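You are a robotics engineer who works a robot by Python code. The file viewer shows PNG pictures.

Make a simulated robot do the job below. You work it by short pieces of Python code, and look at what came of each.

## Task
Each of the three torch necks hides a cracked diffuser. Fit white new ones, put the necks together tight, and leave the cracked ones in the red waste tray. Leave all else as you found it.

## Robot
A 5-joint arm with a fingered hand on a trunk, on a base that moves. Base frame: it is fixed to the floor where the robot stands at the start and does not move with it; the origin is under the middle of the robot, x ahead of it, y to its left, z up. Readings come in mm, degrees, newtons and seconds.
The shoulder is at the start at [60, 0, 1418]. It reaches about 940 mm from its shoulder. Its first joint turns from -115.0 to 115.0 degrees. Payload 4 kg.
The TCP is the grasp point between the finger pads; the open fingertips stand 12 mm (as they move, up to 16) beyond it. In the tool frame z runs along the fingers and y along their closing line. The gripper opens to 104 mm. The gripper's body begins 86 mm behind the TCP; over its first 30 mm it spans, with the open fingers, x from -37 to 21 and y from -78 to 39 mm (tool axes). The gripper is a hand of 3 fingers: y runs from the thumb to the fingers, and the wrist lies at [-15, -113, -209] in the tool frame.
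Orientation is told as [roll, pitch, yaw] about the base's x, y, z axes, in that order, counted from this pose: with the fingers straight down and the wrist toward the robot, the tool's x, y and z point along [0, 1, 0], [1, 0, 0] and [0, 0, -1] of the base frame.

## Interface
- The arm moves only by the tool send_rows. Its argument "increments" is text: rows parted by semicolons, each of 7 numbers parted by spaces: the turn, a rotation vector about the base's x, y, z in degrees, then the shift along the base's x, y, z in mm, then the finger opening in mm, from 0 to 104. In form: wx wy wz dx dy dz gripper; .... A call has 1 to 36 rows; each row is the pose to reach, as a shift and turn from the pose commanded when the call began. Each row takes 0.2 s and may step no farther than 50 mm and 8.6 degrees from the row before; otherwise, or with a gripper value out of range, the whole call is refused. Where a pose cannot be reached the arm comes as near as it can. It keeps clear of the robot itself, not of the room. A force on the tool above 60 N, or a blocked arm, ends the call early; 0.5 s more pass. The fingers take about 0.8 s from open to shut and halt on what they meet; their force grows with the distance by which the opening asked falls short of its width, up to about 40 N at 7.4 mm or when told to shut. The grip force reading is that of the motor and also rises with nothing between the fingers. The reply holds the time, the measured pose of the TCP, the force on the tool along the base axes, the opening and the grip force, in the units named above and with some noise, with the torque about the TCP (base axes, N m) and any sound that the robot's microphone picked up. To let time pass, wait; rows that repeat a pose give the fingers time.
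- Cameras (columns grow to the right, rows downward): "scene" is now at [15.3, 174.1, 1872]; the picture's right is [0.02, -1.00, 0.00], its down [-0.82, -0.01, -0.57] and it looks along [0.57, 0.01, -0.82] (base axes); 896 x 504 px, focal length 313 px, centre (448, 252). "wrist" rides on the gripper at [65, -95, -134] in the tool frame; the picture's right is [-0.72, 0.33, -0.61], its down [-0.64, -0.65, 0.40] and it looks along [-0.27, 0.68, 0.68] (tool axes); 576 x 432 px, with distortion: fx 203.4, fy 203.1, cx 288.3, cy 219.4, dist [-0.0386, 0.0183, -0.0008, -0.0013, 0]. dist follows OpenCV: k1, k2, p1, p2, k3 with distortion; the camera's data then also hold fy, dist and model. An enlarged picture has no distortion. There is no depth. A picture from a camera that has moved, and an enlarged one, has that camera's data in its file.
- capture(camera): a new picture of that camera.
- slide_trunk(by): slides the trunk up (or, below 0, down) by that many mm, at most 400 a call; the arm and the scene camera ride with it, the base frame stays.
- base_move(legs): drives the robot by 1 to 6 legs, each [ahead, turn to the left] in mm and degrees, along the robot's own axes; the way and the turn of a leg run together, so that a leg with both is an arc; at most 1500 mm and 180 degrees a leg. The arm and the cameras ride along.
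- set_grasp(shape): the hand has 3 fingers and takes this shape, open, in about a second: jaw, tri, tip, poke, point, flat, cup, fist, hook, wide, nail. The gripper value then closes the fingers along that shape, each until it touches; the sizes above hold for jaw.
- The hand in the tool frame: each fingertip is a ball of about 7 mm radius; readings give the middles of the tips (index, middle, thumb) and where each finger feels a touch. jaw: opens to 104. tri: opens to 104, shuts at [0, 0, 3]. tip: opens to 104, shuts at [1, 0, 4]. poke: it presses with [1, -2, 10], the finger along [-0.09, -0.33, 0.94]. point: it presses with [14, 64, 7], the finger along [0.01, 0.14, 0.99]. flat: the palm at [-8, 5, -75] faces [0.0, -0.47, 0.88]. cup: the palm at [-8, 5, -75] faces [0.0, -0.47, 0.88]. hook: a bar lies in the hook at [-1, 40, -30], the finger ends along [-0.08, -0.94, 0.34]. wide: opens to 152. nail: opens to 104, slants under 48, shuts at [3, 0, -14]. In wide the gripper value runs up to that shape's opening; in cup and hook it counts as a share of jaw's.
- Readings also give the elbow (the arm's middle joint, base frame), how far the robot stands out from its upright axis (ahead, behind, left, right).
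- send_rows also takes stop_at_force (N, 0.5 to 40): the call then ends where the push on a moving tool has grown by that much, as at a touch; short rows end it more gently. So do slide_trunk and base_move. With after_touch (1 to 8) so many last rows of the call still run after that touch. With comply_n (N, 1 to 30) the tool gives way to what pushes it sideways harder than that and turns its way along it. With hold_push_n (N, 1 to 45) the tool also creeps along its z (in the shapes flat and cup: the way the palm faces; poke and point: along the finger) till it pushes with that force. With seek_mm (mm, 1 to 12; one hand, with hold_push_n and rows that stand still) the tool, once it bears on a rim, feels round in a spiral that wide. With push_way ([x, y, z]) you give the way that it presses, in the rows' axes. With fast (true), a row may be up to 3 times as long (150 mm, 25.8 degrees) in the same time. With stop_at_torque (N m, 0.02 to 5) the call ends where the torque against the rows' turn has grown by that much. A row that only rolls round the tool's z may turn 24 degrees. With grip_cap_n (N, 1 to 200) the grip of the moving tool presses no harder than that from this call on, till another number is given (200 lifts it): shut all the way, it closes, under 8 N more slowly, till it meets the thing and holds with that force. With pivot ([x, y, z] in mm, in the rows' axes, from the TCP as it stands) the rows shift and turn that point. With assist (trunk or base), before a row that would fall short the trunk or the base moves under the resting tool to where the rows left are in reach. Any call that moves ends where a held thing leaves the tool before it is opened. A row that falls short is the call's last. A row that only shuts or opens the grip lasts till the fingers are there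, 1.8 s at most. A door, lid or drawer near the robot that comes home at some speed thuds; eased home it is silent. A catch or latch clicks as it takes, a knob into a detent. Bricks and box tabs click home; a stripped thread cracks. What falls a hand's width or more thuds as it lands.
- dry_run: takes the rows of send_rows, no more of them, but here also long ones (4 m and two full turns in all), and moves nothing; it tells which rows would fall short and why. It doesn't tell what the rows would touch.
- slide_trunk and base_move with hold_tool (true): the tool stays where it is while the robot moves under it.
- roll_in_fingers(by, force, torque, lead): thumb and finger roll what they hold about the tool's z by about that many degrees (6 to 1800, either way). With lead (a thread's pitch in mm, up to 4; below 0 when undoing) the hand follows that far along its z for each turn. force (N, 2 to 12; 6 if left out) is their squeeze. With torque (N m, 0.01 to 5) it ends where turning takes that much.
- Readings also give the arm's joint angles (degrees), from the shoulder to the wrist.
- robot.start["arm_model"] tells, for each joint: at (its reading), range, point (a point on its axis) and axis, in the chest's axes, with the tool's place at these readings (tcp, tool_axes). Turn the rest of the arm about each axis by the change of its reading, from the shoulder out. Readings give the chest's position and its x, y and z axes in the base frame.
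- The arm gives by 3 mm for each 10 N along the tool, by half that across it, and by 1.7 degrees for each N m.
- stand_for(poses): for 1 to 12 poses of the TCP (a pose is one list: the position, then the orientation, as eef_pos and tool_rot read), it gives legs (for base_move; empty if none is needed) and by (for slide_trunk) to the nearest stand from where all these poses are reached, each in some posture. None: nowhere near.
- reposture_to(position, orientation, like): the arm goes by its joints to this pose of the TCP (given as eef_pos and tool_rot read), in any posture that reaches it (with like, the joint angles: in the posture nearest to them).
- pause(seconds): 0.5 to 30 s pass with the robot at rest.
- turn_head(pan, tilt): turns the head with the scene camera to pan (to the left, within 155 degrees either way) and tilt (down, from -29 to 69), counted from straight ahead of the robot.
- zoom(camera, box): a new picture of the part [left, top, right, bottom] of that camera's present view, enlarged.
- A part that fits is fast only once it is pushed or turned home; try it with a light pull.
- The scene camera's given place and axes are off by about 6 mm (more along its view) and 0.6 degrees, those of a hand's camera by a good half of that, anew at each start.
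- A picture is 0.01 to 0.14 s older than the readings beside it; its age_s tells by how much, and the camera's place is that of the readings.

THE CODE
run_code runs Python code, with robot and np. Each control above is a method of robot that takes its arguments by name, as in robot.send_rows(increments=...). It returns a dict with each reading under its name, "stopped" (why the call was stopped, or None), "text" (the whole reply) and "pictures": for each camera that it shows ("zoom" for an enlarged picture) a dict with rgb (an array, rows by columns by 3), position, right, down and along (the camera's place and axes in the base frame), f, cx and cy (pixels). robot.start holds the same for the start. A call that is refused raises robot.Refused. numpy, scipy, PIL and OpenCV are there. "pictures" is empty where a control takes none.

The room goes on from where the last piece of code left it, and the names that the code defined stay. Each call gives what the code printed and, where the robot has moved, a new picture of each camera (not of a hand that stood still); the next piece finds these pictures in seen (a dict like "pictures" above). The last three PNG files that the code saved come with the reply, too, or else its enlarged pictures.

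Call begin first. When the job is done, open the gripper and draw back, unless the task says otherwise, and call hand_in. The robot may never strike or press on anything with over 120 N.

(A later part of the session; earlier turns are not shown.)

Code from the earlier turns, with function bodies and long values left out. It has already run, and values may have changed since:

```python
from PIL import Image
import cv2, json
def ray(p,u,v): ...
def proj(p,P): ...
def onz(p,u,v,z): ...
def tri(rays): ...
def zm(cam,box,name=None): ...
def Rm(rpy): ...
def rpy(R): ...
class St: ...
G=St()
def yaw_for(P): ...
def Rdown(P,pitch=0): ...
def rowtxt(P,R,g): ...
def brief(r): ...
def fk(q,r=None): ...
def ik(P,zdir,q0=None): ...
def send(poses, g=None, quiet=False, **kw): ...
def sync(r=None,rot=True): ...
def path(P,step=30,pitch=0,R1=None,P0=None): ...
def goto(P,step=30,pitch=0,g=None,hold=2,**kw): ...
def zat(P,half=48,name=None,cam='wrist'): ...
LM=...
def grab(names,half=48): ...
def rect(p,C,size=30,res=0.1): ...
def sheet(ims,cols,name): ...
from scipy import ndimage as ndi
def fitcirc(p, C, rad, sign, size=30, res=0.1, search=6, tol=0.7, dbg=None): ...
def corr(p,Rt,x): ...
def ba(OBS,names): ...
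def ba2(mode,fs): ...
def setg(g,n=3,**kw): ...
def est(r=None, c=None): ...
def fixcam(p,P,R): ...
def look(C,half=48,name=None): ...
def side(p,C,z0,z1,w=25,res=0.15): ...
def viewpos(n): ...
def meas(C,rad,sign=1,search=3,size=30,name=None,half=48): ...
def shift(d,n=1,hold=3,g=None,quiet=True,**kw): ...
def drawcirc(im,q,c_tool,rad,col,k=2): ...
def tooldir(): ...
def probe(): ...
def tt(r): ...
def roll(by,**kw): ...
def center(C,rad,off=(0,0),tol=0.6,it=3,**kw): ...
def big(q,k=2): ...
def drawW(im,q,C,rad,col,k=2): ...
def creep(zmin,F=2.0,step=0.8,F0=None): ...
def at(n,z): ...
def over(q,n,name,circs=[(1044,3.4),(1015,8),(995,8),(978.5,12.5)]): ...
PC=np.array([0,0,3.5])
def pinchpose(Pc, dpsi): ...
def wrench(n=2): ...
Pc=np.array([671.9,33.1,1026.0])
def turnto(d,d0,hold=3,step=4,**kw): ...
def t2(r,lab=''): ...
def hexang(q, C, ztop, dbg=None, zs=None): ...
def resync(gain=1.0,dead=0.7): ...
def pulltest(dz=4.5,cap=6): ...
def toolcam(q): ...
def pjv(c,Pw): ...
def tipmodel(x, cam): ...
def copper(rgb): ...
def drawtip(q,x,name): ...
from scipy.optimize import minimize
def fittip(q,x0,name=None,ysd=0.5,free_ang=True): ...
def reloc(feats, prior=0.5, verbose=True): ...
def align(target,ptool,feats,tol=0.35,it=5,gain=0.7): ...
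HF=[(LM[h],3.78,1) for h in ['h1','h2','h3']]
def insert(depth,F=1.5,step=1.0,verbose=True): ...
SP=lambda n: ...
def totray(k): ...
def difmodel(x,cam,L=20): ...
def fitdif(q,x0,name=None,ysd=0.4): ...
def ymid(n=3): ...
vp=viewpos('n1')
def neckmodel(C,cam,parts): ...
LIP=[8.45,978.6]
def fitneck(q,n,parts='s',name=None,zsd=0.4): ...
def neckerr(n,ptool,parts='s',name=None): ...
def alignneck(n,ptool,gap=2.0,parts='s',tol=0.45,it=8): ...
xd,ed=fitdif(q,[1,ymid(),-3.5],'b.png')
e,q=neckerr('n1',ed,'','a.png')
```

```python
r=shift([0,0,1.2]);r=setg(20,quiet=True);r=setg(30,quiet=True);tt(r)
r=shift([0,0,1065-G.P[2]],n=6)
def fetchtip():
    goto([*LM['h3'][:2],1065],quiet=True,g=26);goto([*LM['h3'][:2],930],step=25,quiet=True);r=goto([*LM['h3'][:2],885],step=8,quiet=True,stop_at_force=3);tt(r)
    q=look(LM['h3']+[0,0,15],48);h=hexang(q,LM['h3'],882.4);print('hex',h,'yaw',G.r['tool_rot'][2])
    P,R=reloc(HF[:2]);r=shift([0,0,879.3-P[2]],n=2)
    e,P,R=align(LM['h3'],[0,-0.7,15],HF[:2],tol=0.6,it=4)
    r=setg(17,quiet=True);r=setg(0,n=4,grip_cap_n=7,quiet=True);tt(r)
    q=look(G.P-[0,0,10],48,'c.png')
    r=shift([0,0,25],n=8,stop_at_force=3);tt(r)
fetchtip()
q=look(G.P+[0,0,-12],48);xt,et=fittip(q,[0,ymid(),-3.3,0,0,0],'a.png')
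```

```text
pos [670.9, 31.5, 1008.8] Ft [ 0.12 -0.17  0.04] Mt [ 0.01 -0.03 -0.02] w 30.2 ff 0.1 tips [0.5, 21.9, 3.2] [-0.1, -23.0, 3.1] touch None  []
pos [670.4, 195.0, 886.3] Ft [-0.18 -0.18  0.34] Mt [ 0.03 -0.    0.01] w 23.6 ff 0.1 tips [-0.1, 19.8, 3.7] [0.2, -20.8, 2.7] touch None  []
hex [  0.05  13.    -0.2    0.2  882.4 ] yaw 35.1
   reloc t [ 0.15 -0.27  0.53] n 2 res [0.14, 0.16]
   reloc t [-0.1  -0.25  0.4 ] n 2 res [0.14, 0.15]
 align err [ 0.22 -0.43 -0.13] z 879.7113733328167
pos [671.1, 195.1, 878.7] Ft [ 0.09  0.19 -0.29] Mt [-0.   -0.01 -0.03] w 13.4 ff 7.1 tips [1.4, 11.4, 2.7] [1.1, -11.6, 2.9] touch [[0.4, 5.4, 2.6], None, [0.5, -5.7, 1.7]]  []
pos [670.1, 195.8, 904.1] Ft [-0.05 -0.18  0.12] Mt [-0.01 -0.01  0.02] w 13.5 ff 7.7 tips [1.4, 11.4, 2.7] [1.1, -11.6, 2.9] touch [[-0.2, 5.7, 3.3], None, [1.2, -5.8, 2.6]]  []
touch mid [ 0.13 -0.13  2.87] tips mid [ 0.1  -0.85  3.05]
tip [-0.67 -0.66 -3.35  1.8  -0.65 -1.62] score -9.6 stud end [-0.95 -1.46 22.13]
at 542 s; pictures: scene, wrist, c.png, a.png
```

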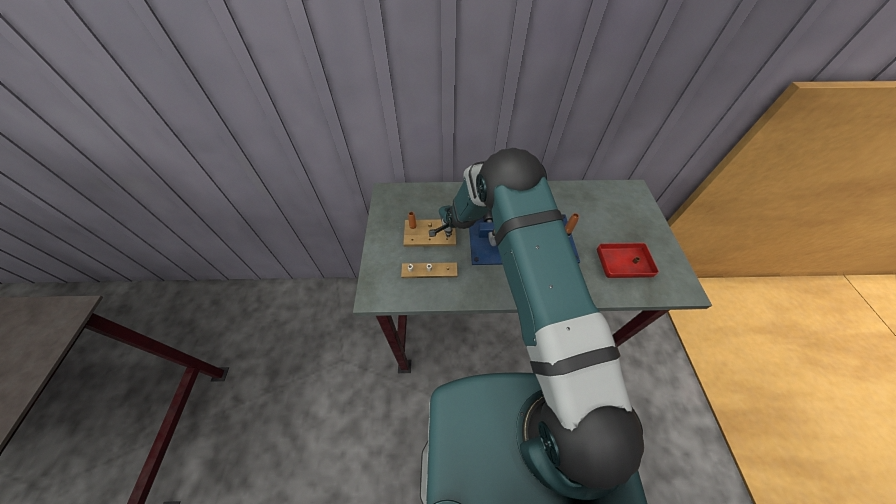

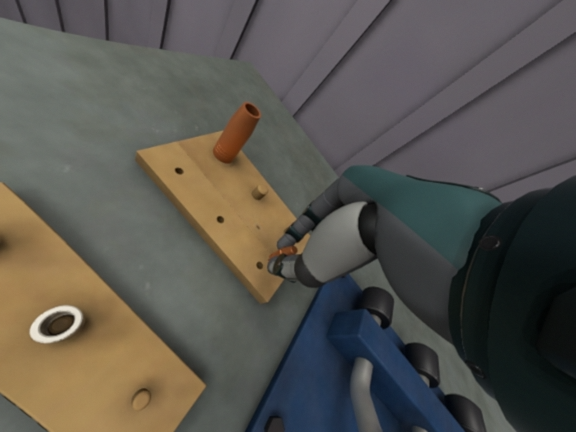

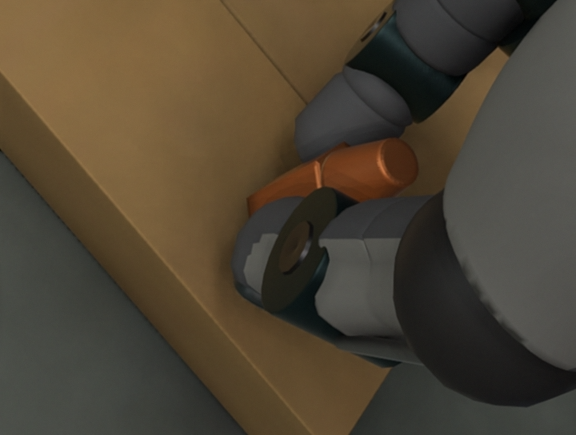

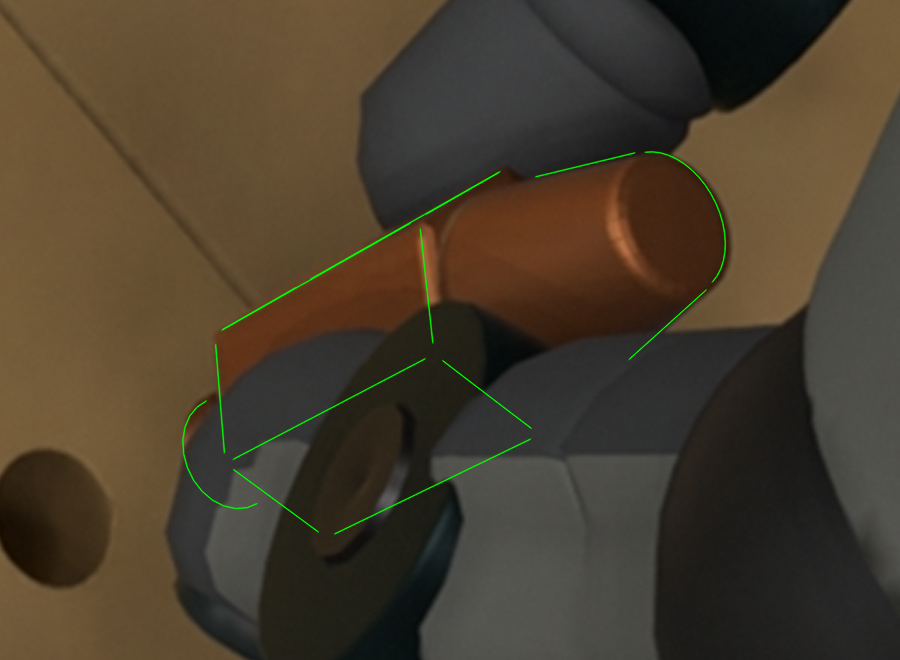

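```python
goto([G.P[0],G.P[1],1075],step=25,quiet=True);tg=at('n1',1075)-(Rdown(LM['n1'])@et)*[1,1,0];goto(tg,step=25,quiet=True);r=goto([tg[0],tg[1],1054],step=6,quiet=True,hold=4)
q=look(G.P+[0,0,-16],48);xt,et=fittip(q,[xt[0],ymid(),xt[2],0,0,xt[5]],'b.png',free_ang=False)
o=fitcirc(q,at('n1',1014.5),5.1,1,search=3);print('top',None if o is None else (o[0]-at('n1',1014.5),o[1:]))
e,q=alignneck('n1',et,parts='')
r=insert(9,F=1.5)
e,q=neckerr('n1',et,'','a.png')
```

```text
touch mid [0.05 0.03 3.42] tips mid [ 0.95 -1.45  4.  ]
tip [-0.7  -0.96 -2.19  2.3  -0.7  -1.92] score -9.9 stud end [-1.01 -1.99 23.28]
top (array([-0.81, -0.6 ,  0.  ]), (np.float64(5.409614044656042), np.int64(72)))
  neck off [-0.18 -0.66 -0.02] sc -3.7 err [ -0.16  -0.53 -16.75] P [ 673.09   34.62 1055.01]
  neck off [ 0.46  0.01 -0.04] sc -3.9 err [ 0.8  -0.22 -6.65] P [ 672.76   34.96 1044.89]
  neck off [-0.79  0.56 -0.04] sc -3.9 err [ 0.12  0.4  -2.36] P [ 672.19   34.9  1040.6 ]
[(1039.9, [-0.1, -0.1, -0.3]), (1039.6, [-0.5, 0.1, -0.3]), (1039.6, [0.1, -0.6, -0.2]), (1038.3, [-0.1, -0.3, -0.5]), (1035.9, [0.2, -1.7, -0.0]), (1035.2, [0.1, -1.9, 0.0]), (1035.1, [0.3, -3.0, -0.0])]
pos [672.8, 34.3, 1035.1] Ft [ 0.55 -3.03  0.49] Mt [-0.02 -0.01 -0.01] w 10.3 ff 7.0 tips [1.5, 9.2, 3.0] [1.1, -13.3, 3.3] touch [[0.1, 4.1, 3.1], None, [0.4, -7.5, 2.6]]  []
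  neck off [ 0.57 -0.25 -0.03] sc -3.8 err [0.51 0.21 2.55] P [ 673.16   34.27 1035.71]
at 559 s; pictures: scene, wrist, b.png, a.png
```

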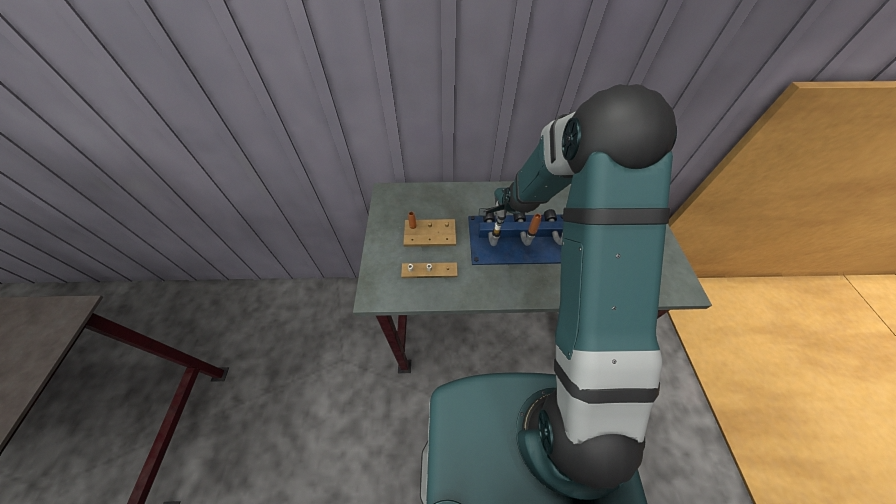

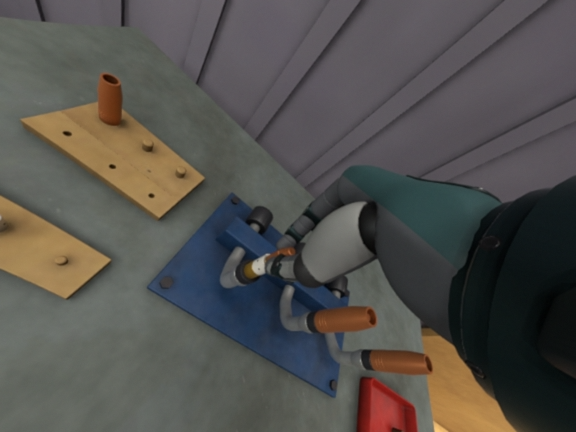

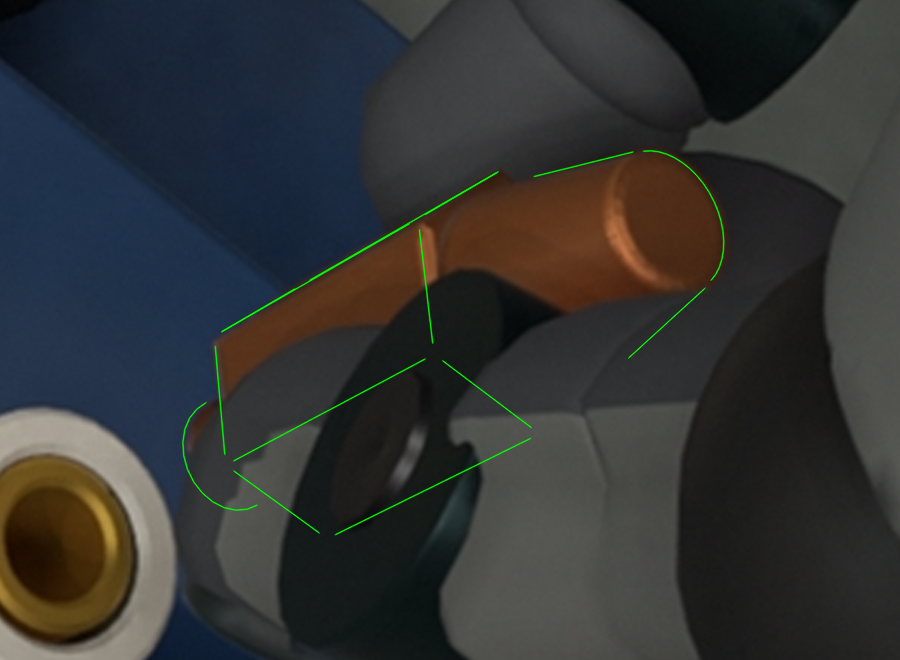

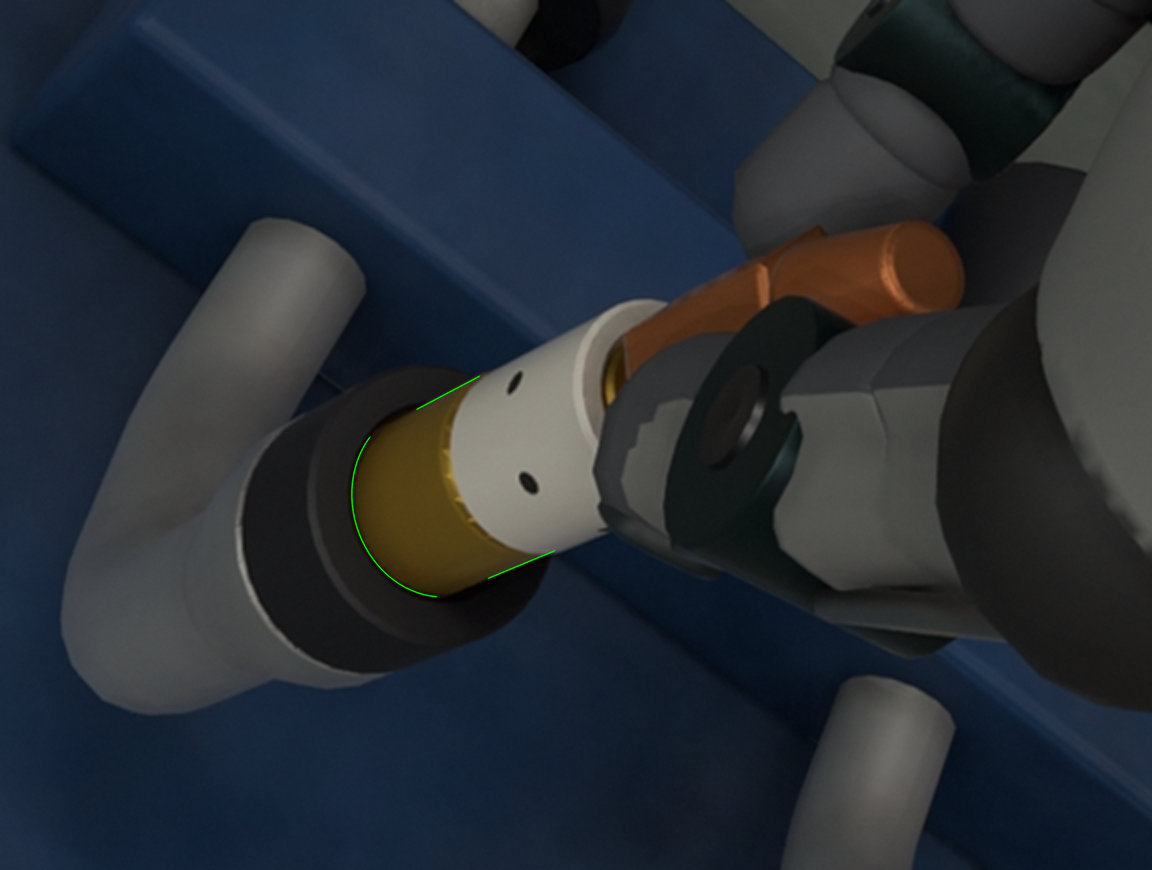

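```python
def relax(n=4,thr=0.9,k=0.35):
    for i in range(n):
        r=robot.pause(seconds=0.6);G.r=r;F=np.array(r['mean force'])
        if np.linalg.norm(F[:2])<thr: break
        d=np.clip(F*k,-1,1)*[1,1,0];shift(d)
    print('relaxed F',F)
relax()
r=insert(6,F=2.0,step=0.8)
e,q=neckerr('n1',et,'','a.png')
xt2,et2=fittip(q,[xt[0],ymid(),xt[2],0,0,xt[5]],'b.png',free_ang=False);print('hex top z',(q['P']+q['R']@xt2[:3]))
```

```text
relaxed F [-1.08 -0.13 -0.41]
[(1034.6, [-0.0, -0.5, -1.6]), (1033.8, [-0.1, -0.5, -3.9])]
pos [670.7, 33.6, 1033.8] Ft [-0.    0.25 -4.1 ] Mt [-0.03  0.01 -0.01] w 10.1 ff 7.0 tips [1.1, 10.9, 3.0] [0.2, -11.2, 3.5] touch [[0.5, 5.9, 3.2], None, [0.3, -4.8, 3.4]]  []
  neck off [-0.5   0.01 -0.06] sc -3.9 err [2.24 0.58 4.35] P [ 670.33   34.16 1033.87]
touch mid [-0.17  0.43  2.73] tips mid [ 0.65 -0.15  3.25]
tip [-0.92  0.14 -2.43  1.38  0.39 -1.76] score -10.2 stud end [-0.74 -0.47 23.07]
hex top z [ 670.8    33.36 1036.3 ]
at 569 s; pictures: scene, wrist, a.png, b.png
```

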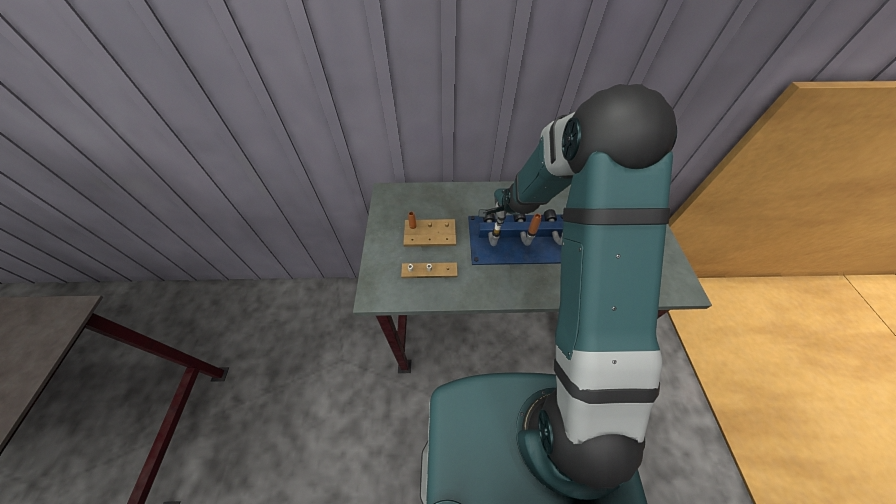

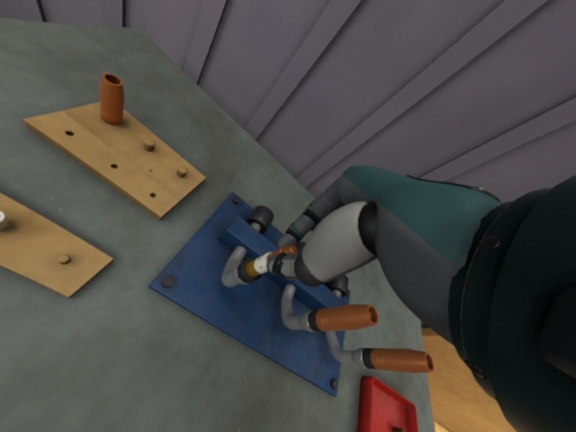

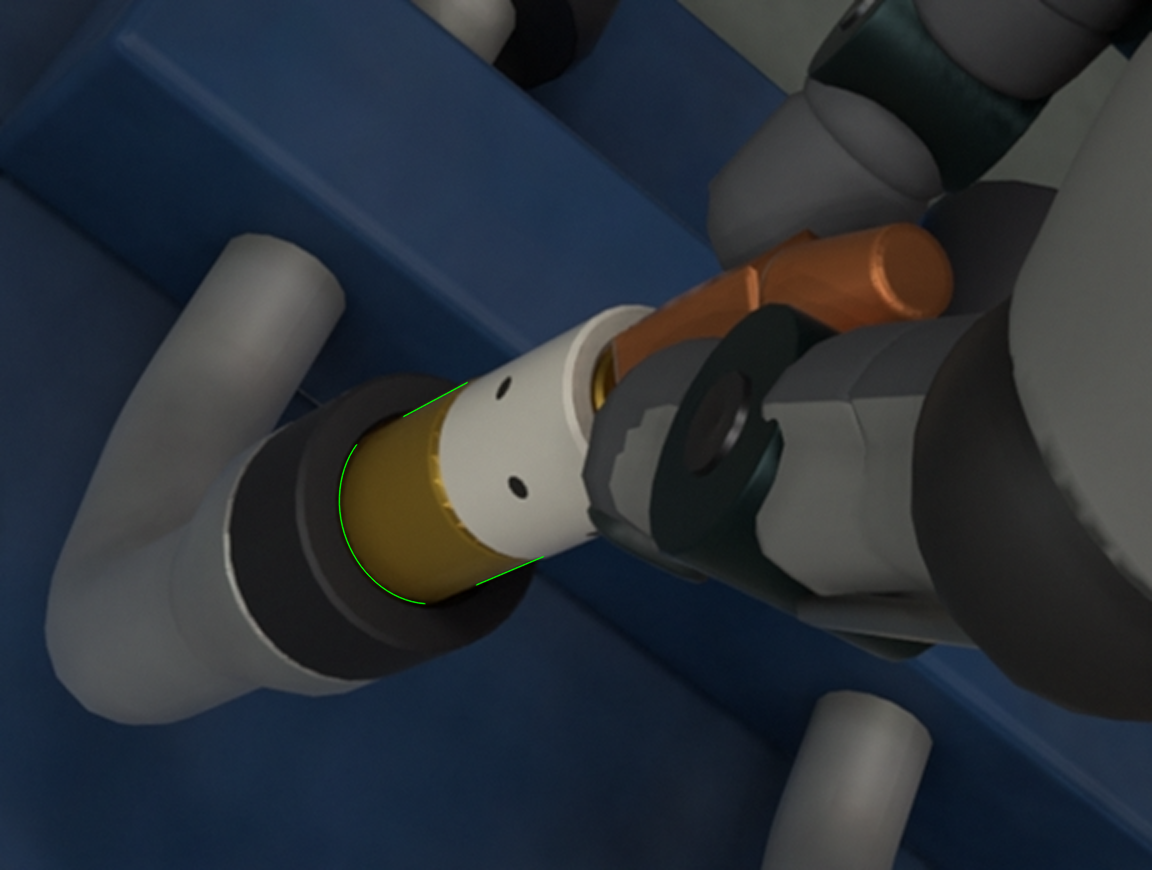

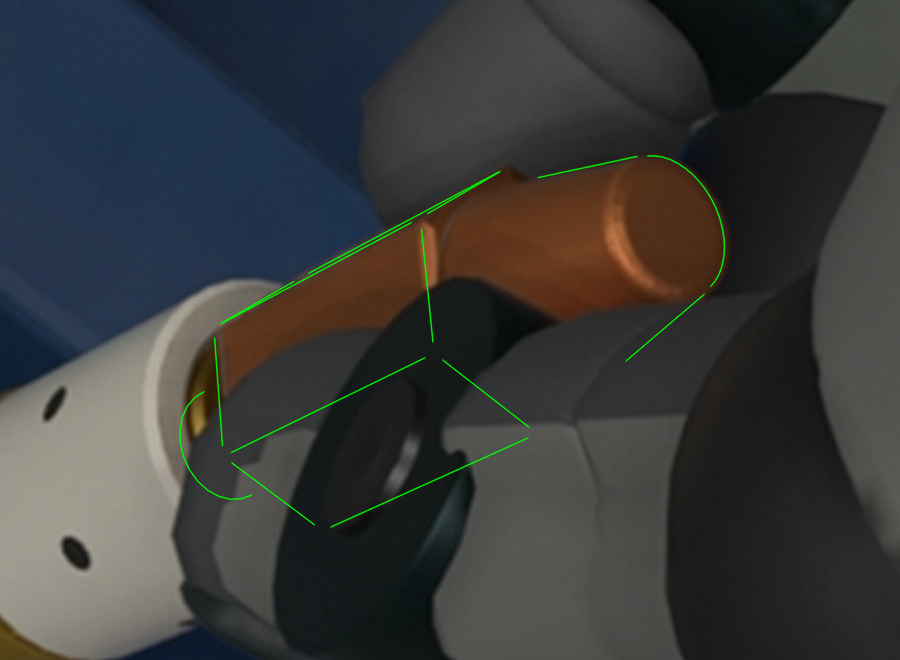

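```python
r=roll(180,force=6);tot=r['fingers rolled']
def hexz(n,name=None):
    q=look(at(n,1018),48);x,f=fitneck(q,n,'');C=LM[n][:2]+x[:2]
    c=toolcam(q);pt=q['R'].T@(np.array([C[0],C[1],1034.5])-q['P'])
    xt_,_=fittip(q,[pt[0],pt[1],pt[2],0,0,0],name,ysd=0.1)
    W=q['P']+q['R']@xt_[:3];print('hex top',W-[C[0],C[1],0],'corner angle (base) %.0f'%((rpy(q['R'])[2]+90-xt_[5])%60));return W[2],(rpy(q['R'])[2]+90-xt_[5])%60,C
r=setg(24,quiet=True)
hexz('n1','a.png')
```

```text
t 582.1 pos [671.2, 34.3, 1032.6] rot [0.0, 0.1, 21.5] F [0.4, 0.4, 1.1] M [0.0, 0.0, 0.0] w 16.5 ff 0.0  
   > fingers rolled: 180.0
   > strokes: 6
tip [-1.11  0.02 -3.   -1.15  1.39  1.99] score -12.6 stud end [-0.49  0.54 22.49]
hex top [  -0.17    0.44 1035.74] corner angle (base) 50
at 583 s; pictures: scene, wrist, a.png
```

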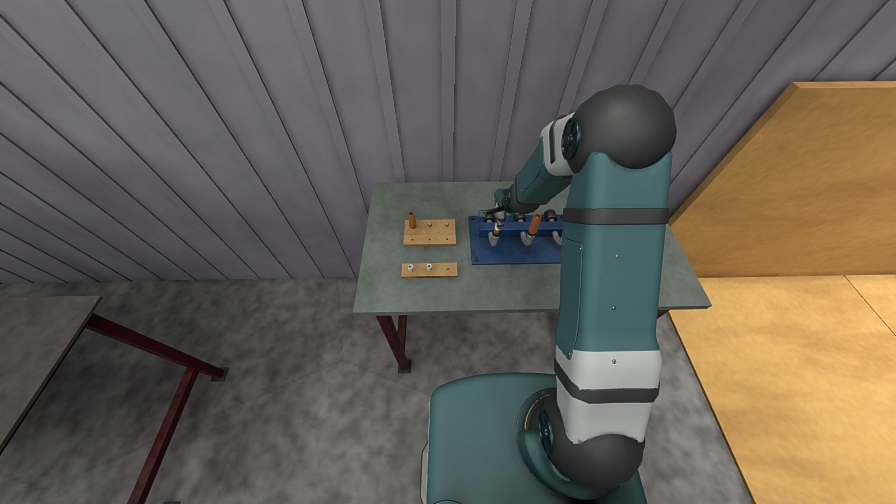

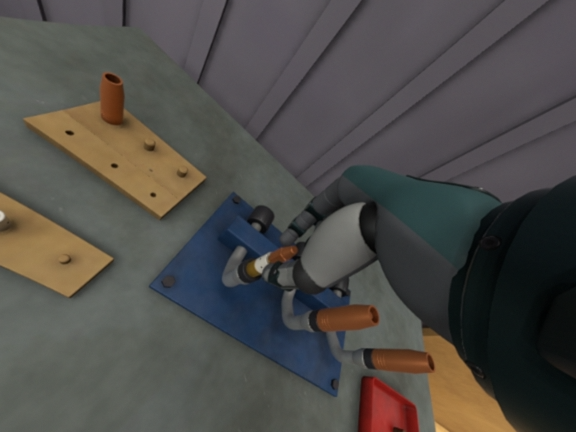

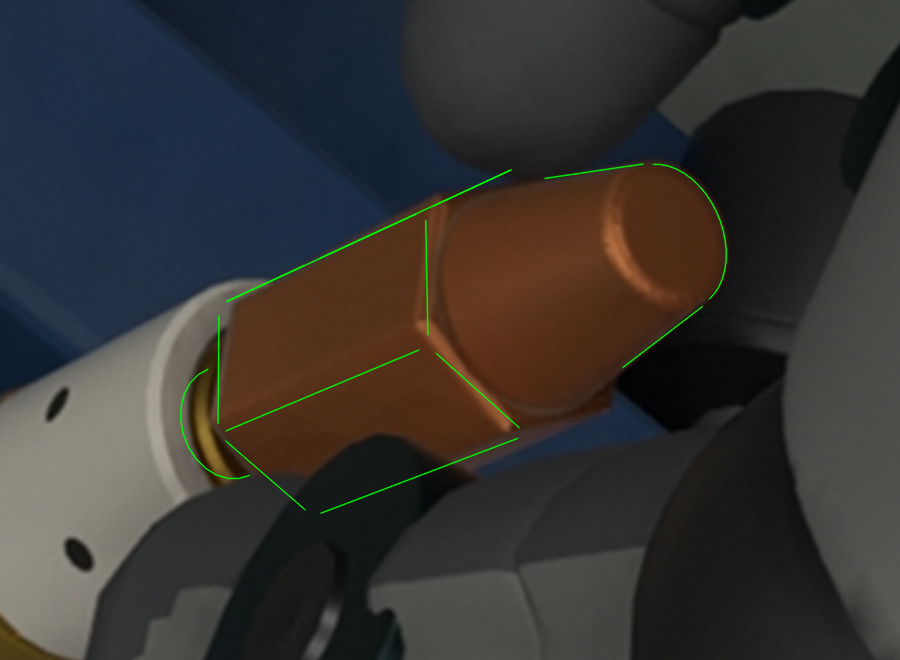

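```python
P,R=est();r=shift([0,0,1030-P[2]]+(at('n1',0)-P)*[1,1,0]*0.6,n=2)
F=pulltest(3.0);shift([0,0,-3.0],n=2);setg(16,quiet=True)
if F<-1.5:
    for i in range(5):
        r=roll(300,force=6);tot+=r['fingers rolled'];print('tot',tot)
        if r['stopped']: break
r=setg(26,quiet=True)
q=look(at('n1',1025),48);print(hexang(q,LM['n1'],1033,'a.png'))
```

```text
pull dF -5.7 dz 0.7  6.2
t 608.7 pos [672.0, 34.5, 1030.3] rot [0.0, 0.1, 21.5] F [-0.1, 0.4, -0.4] M [0.01, 0.01, 0.01] w 13.5 ff 0.0  
   > mean force: [-0.13, 0.29, 0.02]
   > fingers rolled: 303.0
   > strokes: 8
tot 483.0
t 627.5 pos [672.0, 34.6, 1030.3] rot [0.0, 0.1, 21.5] F [0.4, -0.1, 0.5] M [-0.01, 0.02, 0.02] w 9.9 ff 0.1  
   > mean force: [-0.12, -0.12, -0.02]
   > fingers rolled: 304.0
   > strokes: 8
tot 787.0
t 644.2 pos [671.9, 34.5, 1030.3] rot [0.0, 0.1, 21.5] F [0.5, -0.3, 0.0] M [-0.02, 0.0, -0.03] w 13.2 ff 0.1 STOP it turns too hard, or the strokes slip, at about 0.09 N m
   > mean force: [0.35, -0.3, 0.4]
   > fingers rolled: 262.0
   > strokes: 7
   > stopped: it turns too hard, or the strokes slip, at about 0.09 N m
tot 1049.0
[   0.05   40.      0.4     0.2  1033.  ]
at 645 s; pictures: scene, wrist, a.png
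```

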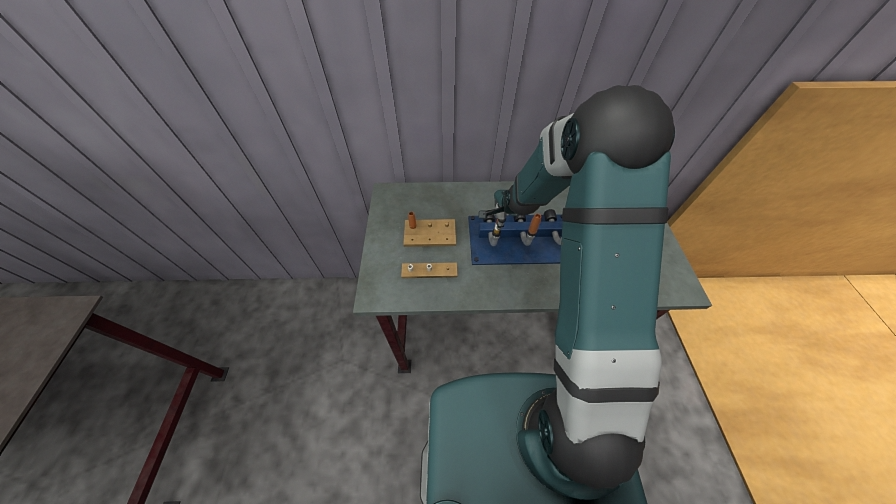

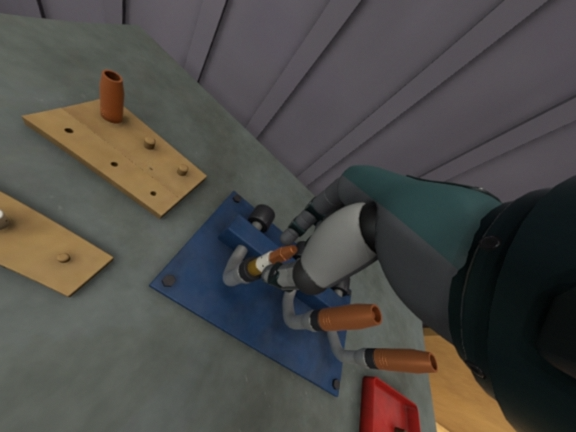

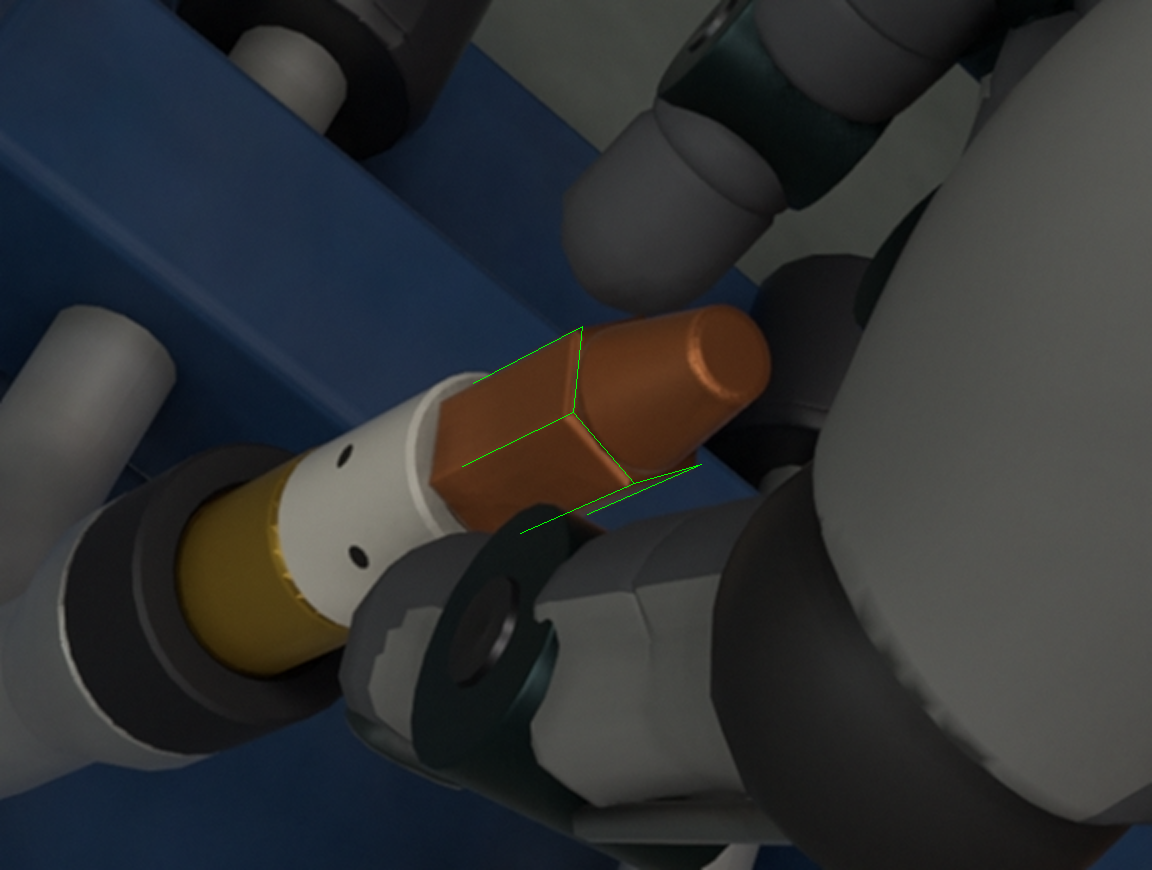

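```python
def hexcheck(n,name=None):
    q=look(at(n,1025),48);h=hexang(q,LM[n],1032.8,name);print('hex',h);return h[1]
def stroke(n,ds,de,grip=25,Tstop=0.22,step=5,z=1026.5,verbose=True):
    global Pc
    Pc=at(n,z);sg=np.sign(de-ds)
    r=setg(24,quiet=True);r=turnto(0,0);resync()
    r=turnto(ds,0,step=6)
    P,R=est();e=Pc-(P+R@PC)
    if np.linalg.norm(e)>1.0: print('corr',e);G.P=G.P-e*0.7;r=turnto(ds,ds)
    r=setg(0,n=4,grip_cap_n=8,quiet=True);r=setg(0,n=3,grip_cap_n=grip,quiet=True);t2(r,'grip')
    d=ds;log=[];Tm=0
    while sg*(de-d)>0.01:
        dn=d+sg*min(step,abs(de-d));r=turnto(dn,d);d=dn;M1=np.array(r['moment']);F,M=wrench(2);Mz=(2*M[2]+M1[2])/3;r=G.r
        print('  d %.0f Mz %.3f'%(d,Mz),'F',F,'w',r['grip_width'],'tips',r['fingertips'][0],r['fingertips'][2],r.get('heard',''))
        Tm=max(Tm,-sg*Mz)
        if -sg*Mz>Tstop or r['grip_width']<0.5: break
    r=setg(24,quiet=True);r=turnto(0,d,step=6)
    return Tm
resync()
print(stroke('n1',36,-24))
hexcheck('n1','a.png')
```

```text
resync err [0.39 0.88 1.  ] rot [-0.08  0.06 -0.01]
resync err [-0.51 -0.33  0.22] rot [-0.11  0.04 -0.  ]
corr [-0.21  1.34  0.83]
grip pos [670.2, 34.5, 1030.5] rot [-29.4, 0.2, 57.6] F [1.12, 0.34, 0.32] M [0.09, 0.0, 0.08] w 3.5 ff 24.9 tips [1.2, 9.2, 3.8] [-1.3, -11.3, 2.2] t [[-0.1, 5.8, 4.4], None, [0.4, -5.8, 2.7]]  
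  d 31 Mz 0.103 F [-0.95  0.75 -2.71] w 2.8 tips [1.2, 9.2, 3.8] [0.1, -10.4, 2.6] 
  d 26 Mz 0.113 F [-0.9   2.6  -1.74] w 3.1 tips [1.2, 9.2, 3.8] [0.1, -10.4, 2.6] 
  d 21 Mz 0.117 F [-1.03  1.16 -1.58] w 2.8 tips [1.2, 9.2, 3.8] [0.1, -10.4, 2.6] 
  d 16 Mz 0.127 F [-0.74  1.09 -1.81] w 2.7 tips [1.2, 9.2, 3.8] [-0.1, -11.4, 4.1] 
  d 11 Mz 0.153 F [-1.43  2.35 -1.25] w 2.5 tips [0.8, 8.7, 4.6] [1.2, -11.4, 2.7] 
  d 6 Mz 0.180 F [-1.26  0.21 -1.68] w 2.2 tips [0.8, 8.7, 4.6] [0.6, -11.4, 3.4] 
  d 1 Mz 0.157 F [1.21 1.33 0.17] w 2.1 tips [0.8, 8.7, 4.6] [-0.4, -10.3, 2.9] 
  d -4 Mz 0.183 F [-1.1  -0.09  0.15] w 2.1 tips [0.8, 8.7, 4.6] [-0.4, -10.3, 2.9] 
  d -9 Mz 0.190 F [-1.74  2.12  0.04] w 2.1 tips [0.8, 8.7, 4.6] [0.1, -12.2, 3.4] 
  d -14 Mz -0.010 F [11.2   9.66 -0.2 ] w 0.6 tips [2.1, 2.6, 3.2] [11.7, 9.4, -5.4] 
  d -19 Mz 0.007 F [10.23 10.22 -1.09] w 0.5 tips [2.1, 2.6, 3.2] [11.7, 9.4, -5.4] 
  d -24 Mz 0.000 F [11.53 13.18 -0.28] w 0.5 tips [2.1, 2.6, 3.2] [11.7, 9.4, -5.4] 
0.19000000000000003
hex [   0.05    6.      0.4    -0.2  1032.8 ]
at 686 s; pictures: scene, wrist, a.png
```

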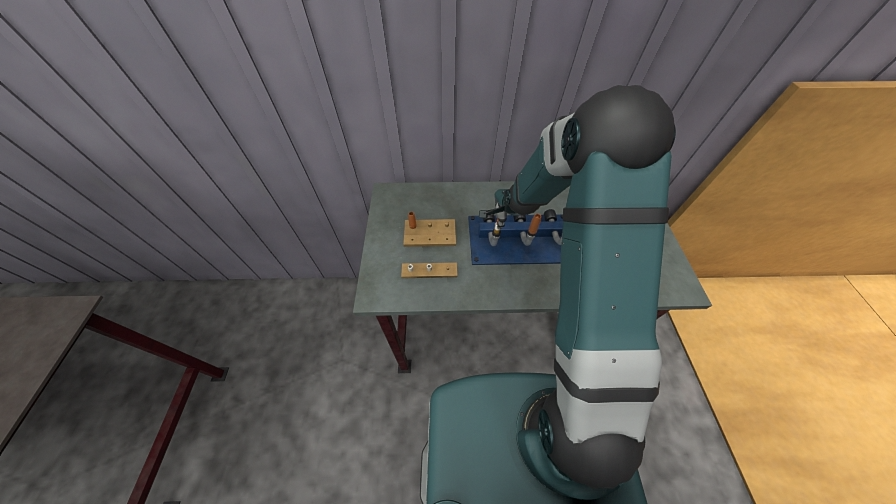

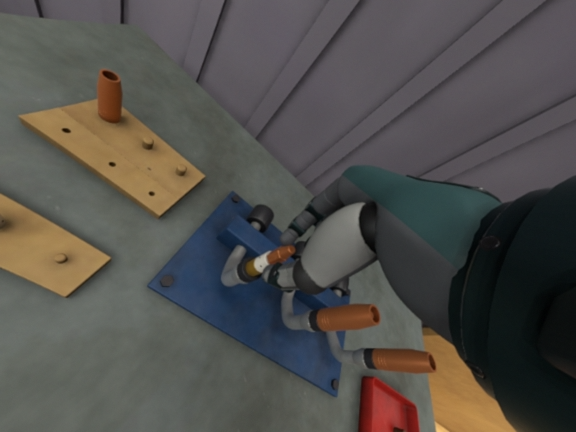

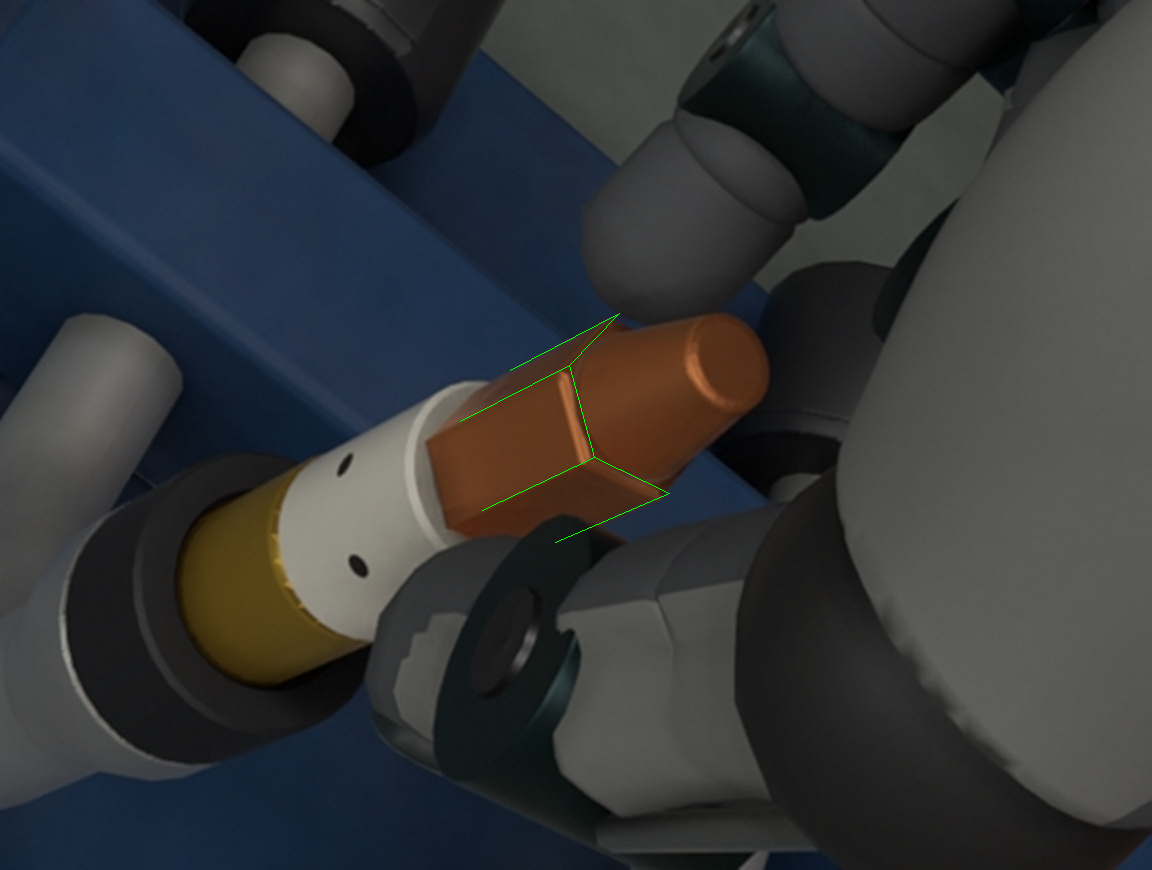

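```python
def stroke(n,ds,de,grip=25,Tstop=0.22,step=5,z=1026.0,Tfree=None):
    global Pc
    Pc=at(n,z);sg=np.sign(de-ds)
    r=setg(24,quiet=True);r=turnto(0,0);resync()
    r=turnto(ds,0,step=6)
    for i in range(3):
        q=look(at(n,1000),48);x,f=fitneck(q,n,'');e=Pc+x*[1,1,0]-(q['P']+q['R']@(PC+[0.2,-0.7,0]));print('corr',e,'%.1f'%f)
        if np.linalg.norm(e[:2])<0.7 and abs(e[2])<1.5: break
        G.P=G.P-np.clip(e,-2,2)*0.7;r=turnto(ds,ds)
    r=setg(0,n=4,grip_cap_n=8,quiet=True);r=setg(0,n=3,grip_cap_n=grip,quiet=True);t2(r,'grip')
    d=ds;Tm=0
    while sg*(de-d)>0.01:
        dn=d+sg*min(step,abs(de-d));r=turnto(dn,d);d=dn;M1=np.array(r['moment'])
        if np.linalg.norm(r['mean force'][:2])>8 or abs(r['fingertips'][2][0])>7: print('SLIP',d,r['mean force'],r['fingertips']);break
        F,M=wrench(2);Mz=(2*M[2]+M1[2])/3;r=G.r
        print('  d %.0f Mz %.3f'%(d,Mz),'F',F,'w',r['grip_width'],'tips',r['fingertips'][0],r['fingertips'][2],r.get('heard',''))
        Tm=max(Tm,-sg*Mz)
        if -sg*Mz>Tstop: break
    r=setg(24,quiet=True);r=turnto(0,d,step=6)
    return Tm
print(stroke('n1',14,-26,grip=30,Tstop=0.225,step=4))
hexcheck('n1','a.png')
```

```text
resync err [-0.11  0.3   0.81] rot [0.02 0.03 0.04]
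corr [ 0.72  0.09 -0.23] -3.6
corr [ 0.58  0.06 -0.11] -3.9
grip pos [671.8, 33.3, 1028.6] rot [-10.0, -0.1, 35.4] F [0.69, -0.48, 0.03] M [0.02, -0.05, 0.01] w 5.9 ff 30.3 tips [0.8, 8.7, 4.5] [0.0, -11.0, 2.4] t [[0.9, 5.5, 4.2], None, [0.7, -6.9, 1.6]]  
  d 10 Mz 0.010 F [-0.21 -0.39 -1.61] w 5.6 tips [0.8, 8.7, 4.5] [-1.2, -10.9, 2.6] 
  d 6 Mz 0.063 F [-0.91  0.38 -0.11] w 5.2 tips [0.8, 8.7, 4.5] [-1.2, -10.9, 2.6] 
  d 2 Mz 0.083 F [-2.02 -1.02 -2.84] w 5.0 tips [1.7, 7.4, 4.9] [-1.2, -10.9, 2.6] 
  d -2 Mz 0.133 F [-0.56 -0.65 -0.58] w 5.2 tips [1.3, 9.2, 4.9] [-0.9, -11.4, 2.2] 
  d -6 Mz 0.187 F [-1.17 -2.38 -0.38] w 5.2 tips [1.1, 9.3, 4.0] [-1.9, -12.1, 2.5] 
  d -10 Mz 0.183 F [-0.65 -3.07  0.22] w 4.8 tips [1.1, 9.3, 4.0] [-1.2, -11.4, 2.0] 
  d -14 Mz 0.193 F [ 0.44 -3.23 -1.43] w 4.8 tips [1.1, 9.3, 4.0] [-1.2, -11.4, 2.0] 
  d -18 Mz 0.240 F [-0.74 -4.12 -0.25] w 4.8 tips [1.1, 9.3, 4.0] [-1.2, -11.4, 2.0] 
0.24
hex [   0.05   55.      0.6    -0.4  1032.8 ]
at 712 s; pictures: scene, wrist, a.png
```

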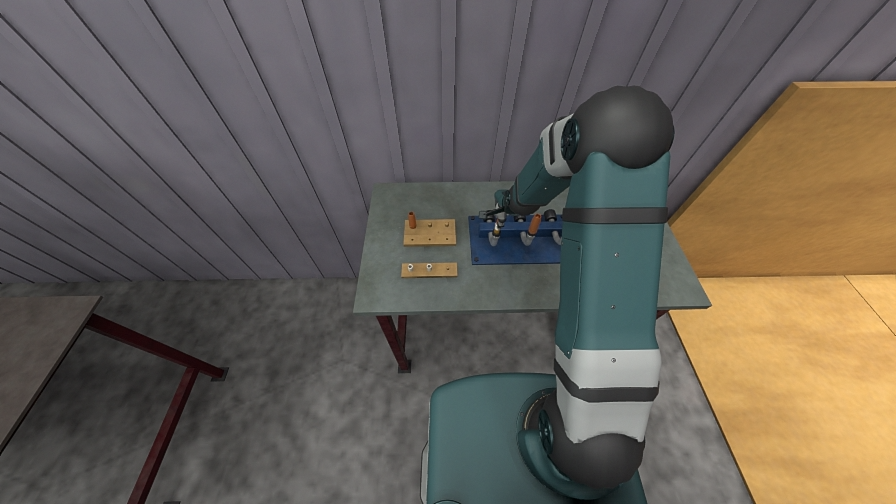

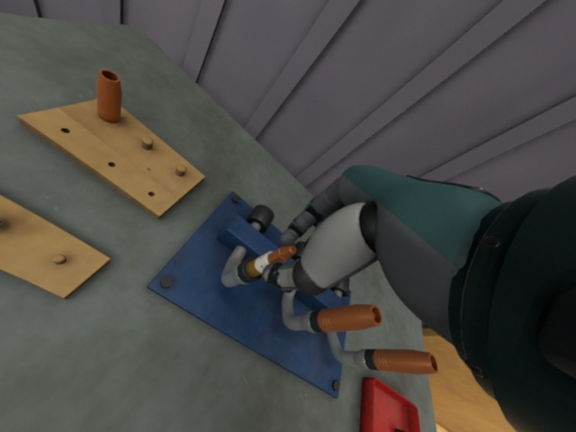

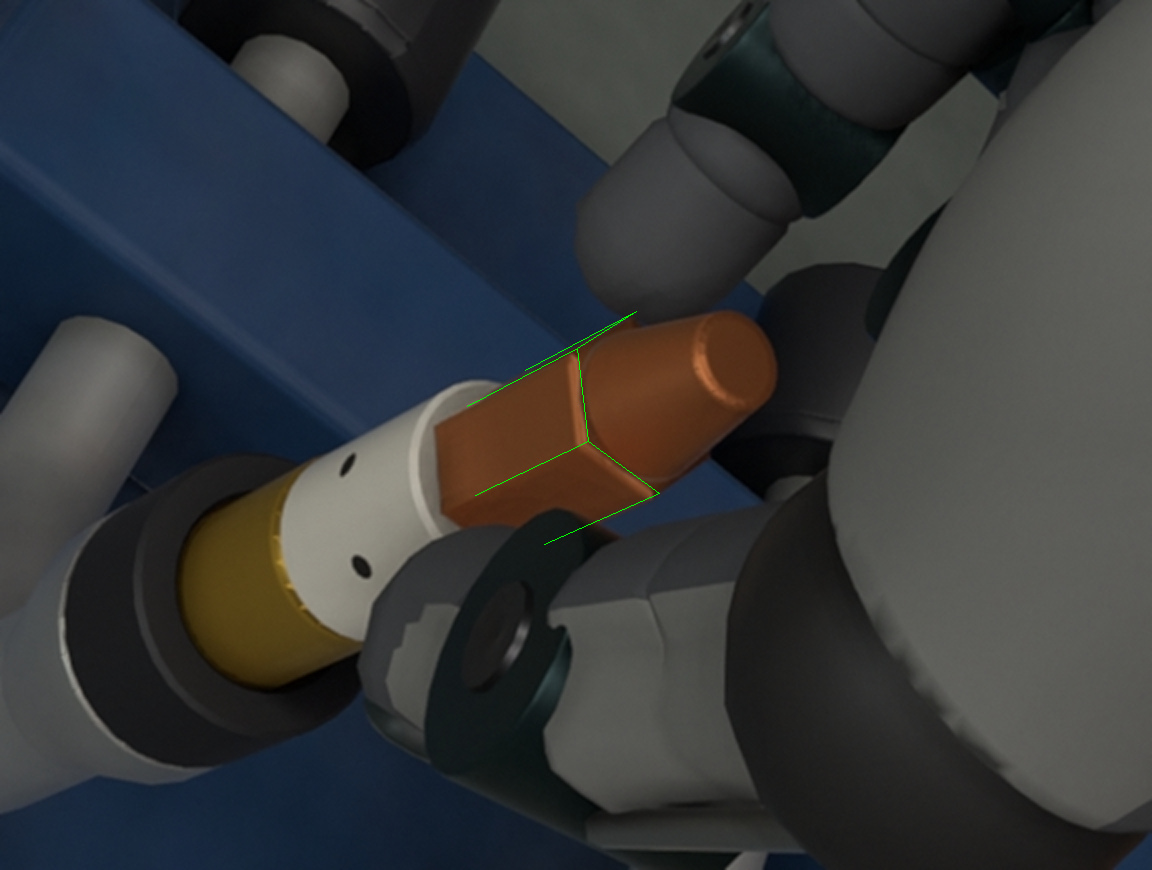

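```python
print(stroke('n1',4,-36,grip=32,Tstop=0.25,step=4))
hexcheck('n1','a.png')
```

```text
resync err [0.97 0.1  0.14] rot [ 0.16 -0.33 -0.01]
corr [ 0.63 -0.2   0.39] -3.9
grip pos [672.5, 33.3, 1029.9] rot [-2.8, -0.2, 25.6] F [2.53, 0.37, 0.07] M [0.03, -0.13, 0.0] w 4.0 ff 32.1 tips [0.5, 9.1, 3.6] [-0.1, -10.8, 2.6] t [[0.9, 4.7, 3.8], None, [-0.5, -5.7, 2.2]]  
  d 0 Mz 0.020 F [2.02 1.61 0.27] w 3.7 tips [0.5, 9.1, 3.6] [-0.3, -11.6, 2.0] 
  d -4 Mz 0.047 F [1.24 2.62 0.07] w 3.4 tips [0.5, 9.1, 3.6] [-1.1, -10.8, 2.3] 
  d -8 Mz 0.057 F [-0.28  2.59  0.46] w 2.6 tips [1.5, 7.8, 4.0] [-1.1, -10.8, 2.3] 
  d -12 Mz 0.117 F [0.78 3.9  0.33] w 2.5 tips [1.8, 9.5, 4.1] [-1.8, -11.5, 1.2] 
  d -16 Mz 0.163 F [1.07 2.39 0.34] w 2.6 tips [1.8, 9.5, 4.1] [-2.4, -10.6, 2.7] 
  d -20 Mz 0.223 F [1.33 3.1  0.69] w 2.5 tips [1.8, 9.5, 4.1] [-2.4, -10.6, 2.7] 
SLIP -24 [3.72, 1.56, -0.12] [[2.5, 1.6, 1.9], [-8.9, -3.0, -58.3], [15.5, 13.9, -10.3]]
0.2233333333333333
hex [   0.05   52.      0.6     0.4  1032.8 ]
at 734 s; pictures: scene, wrist, a.png
```

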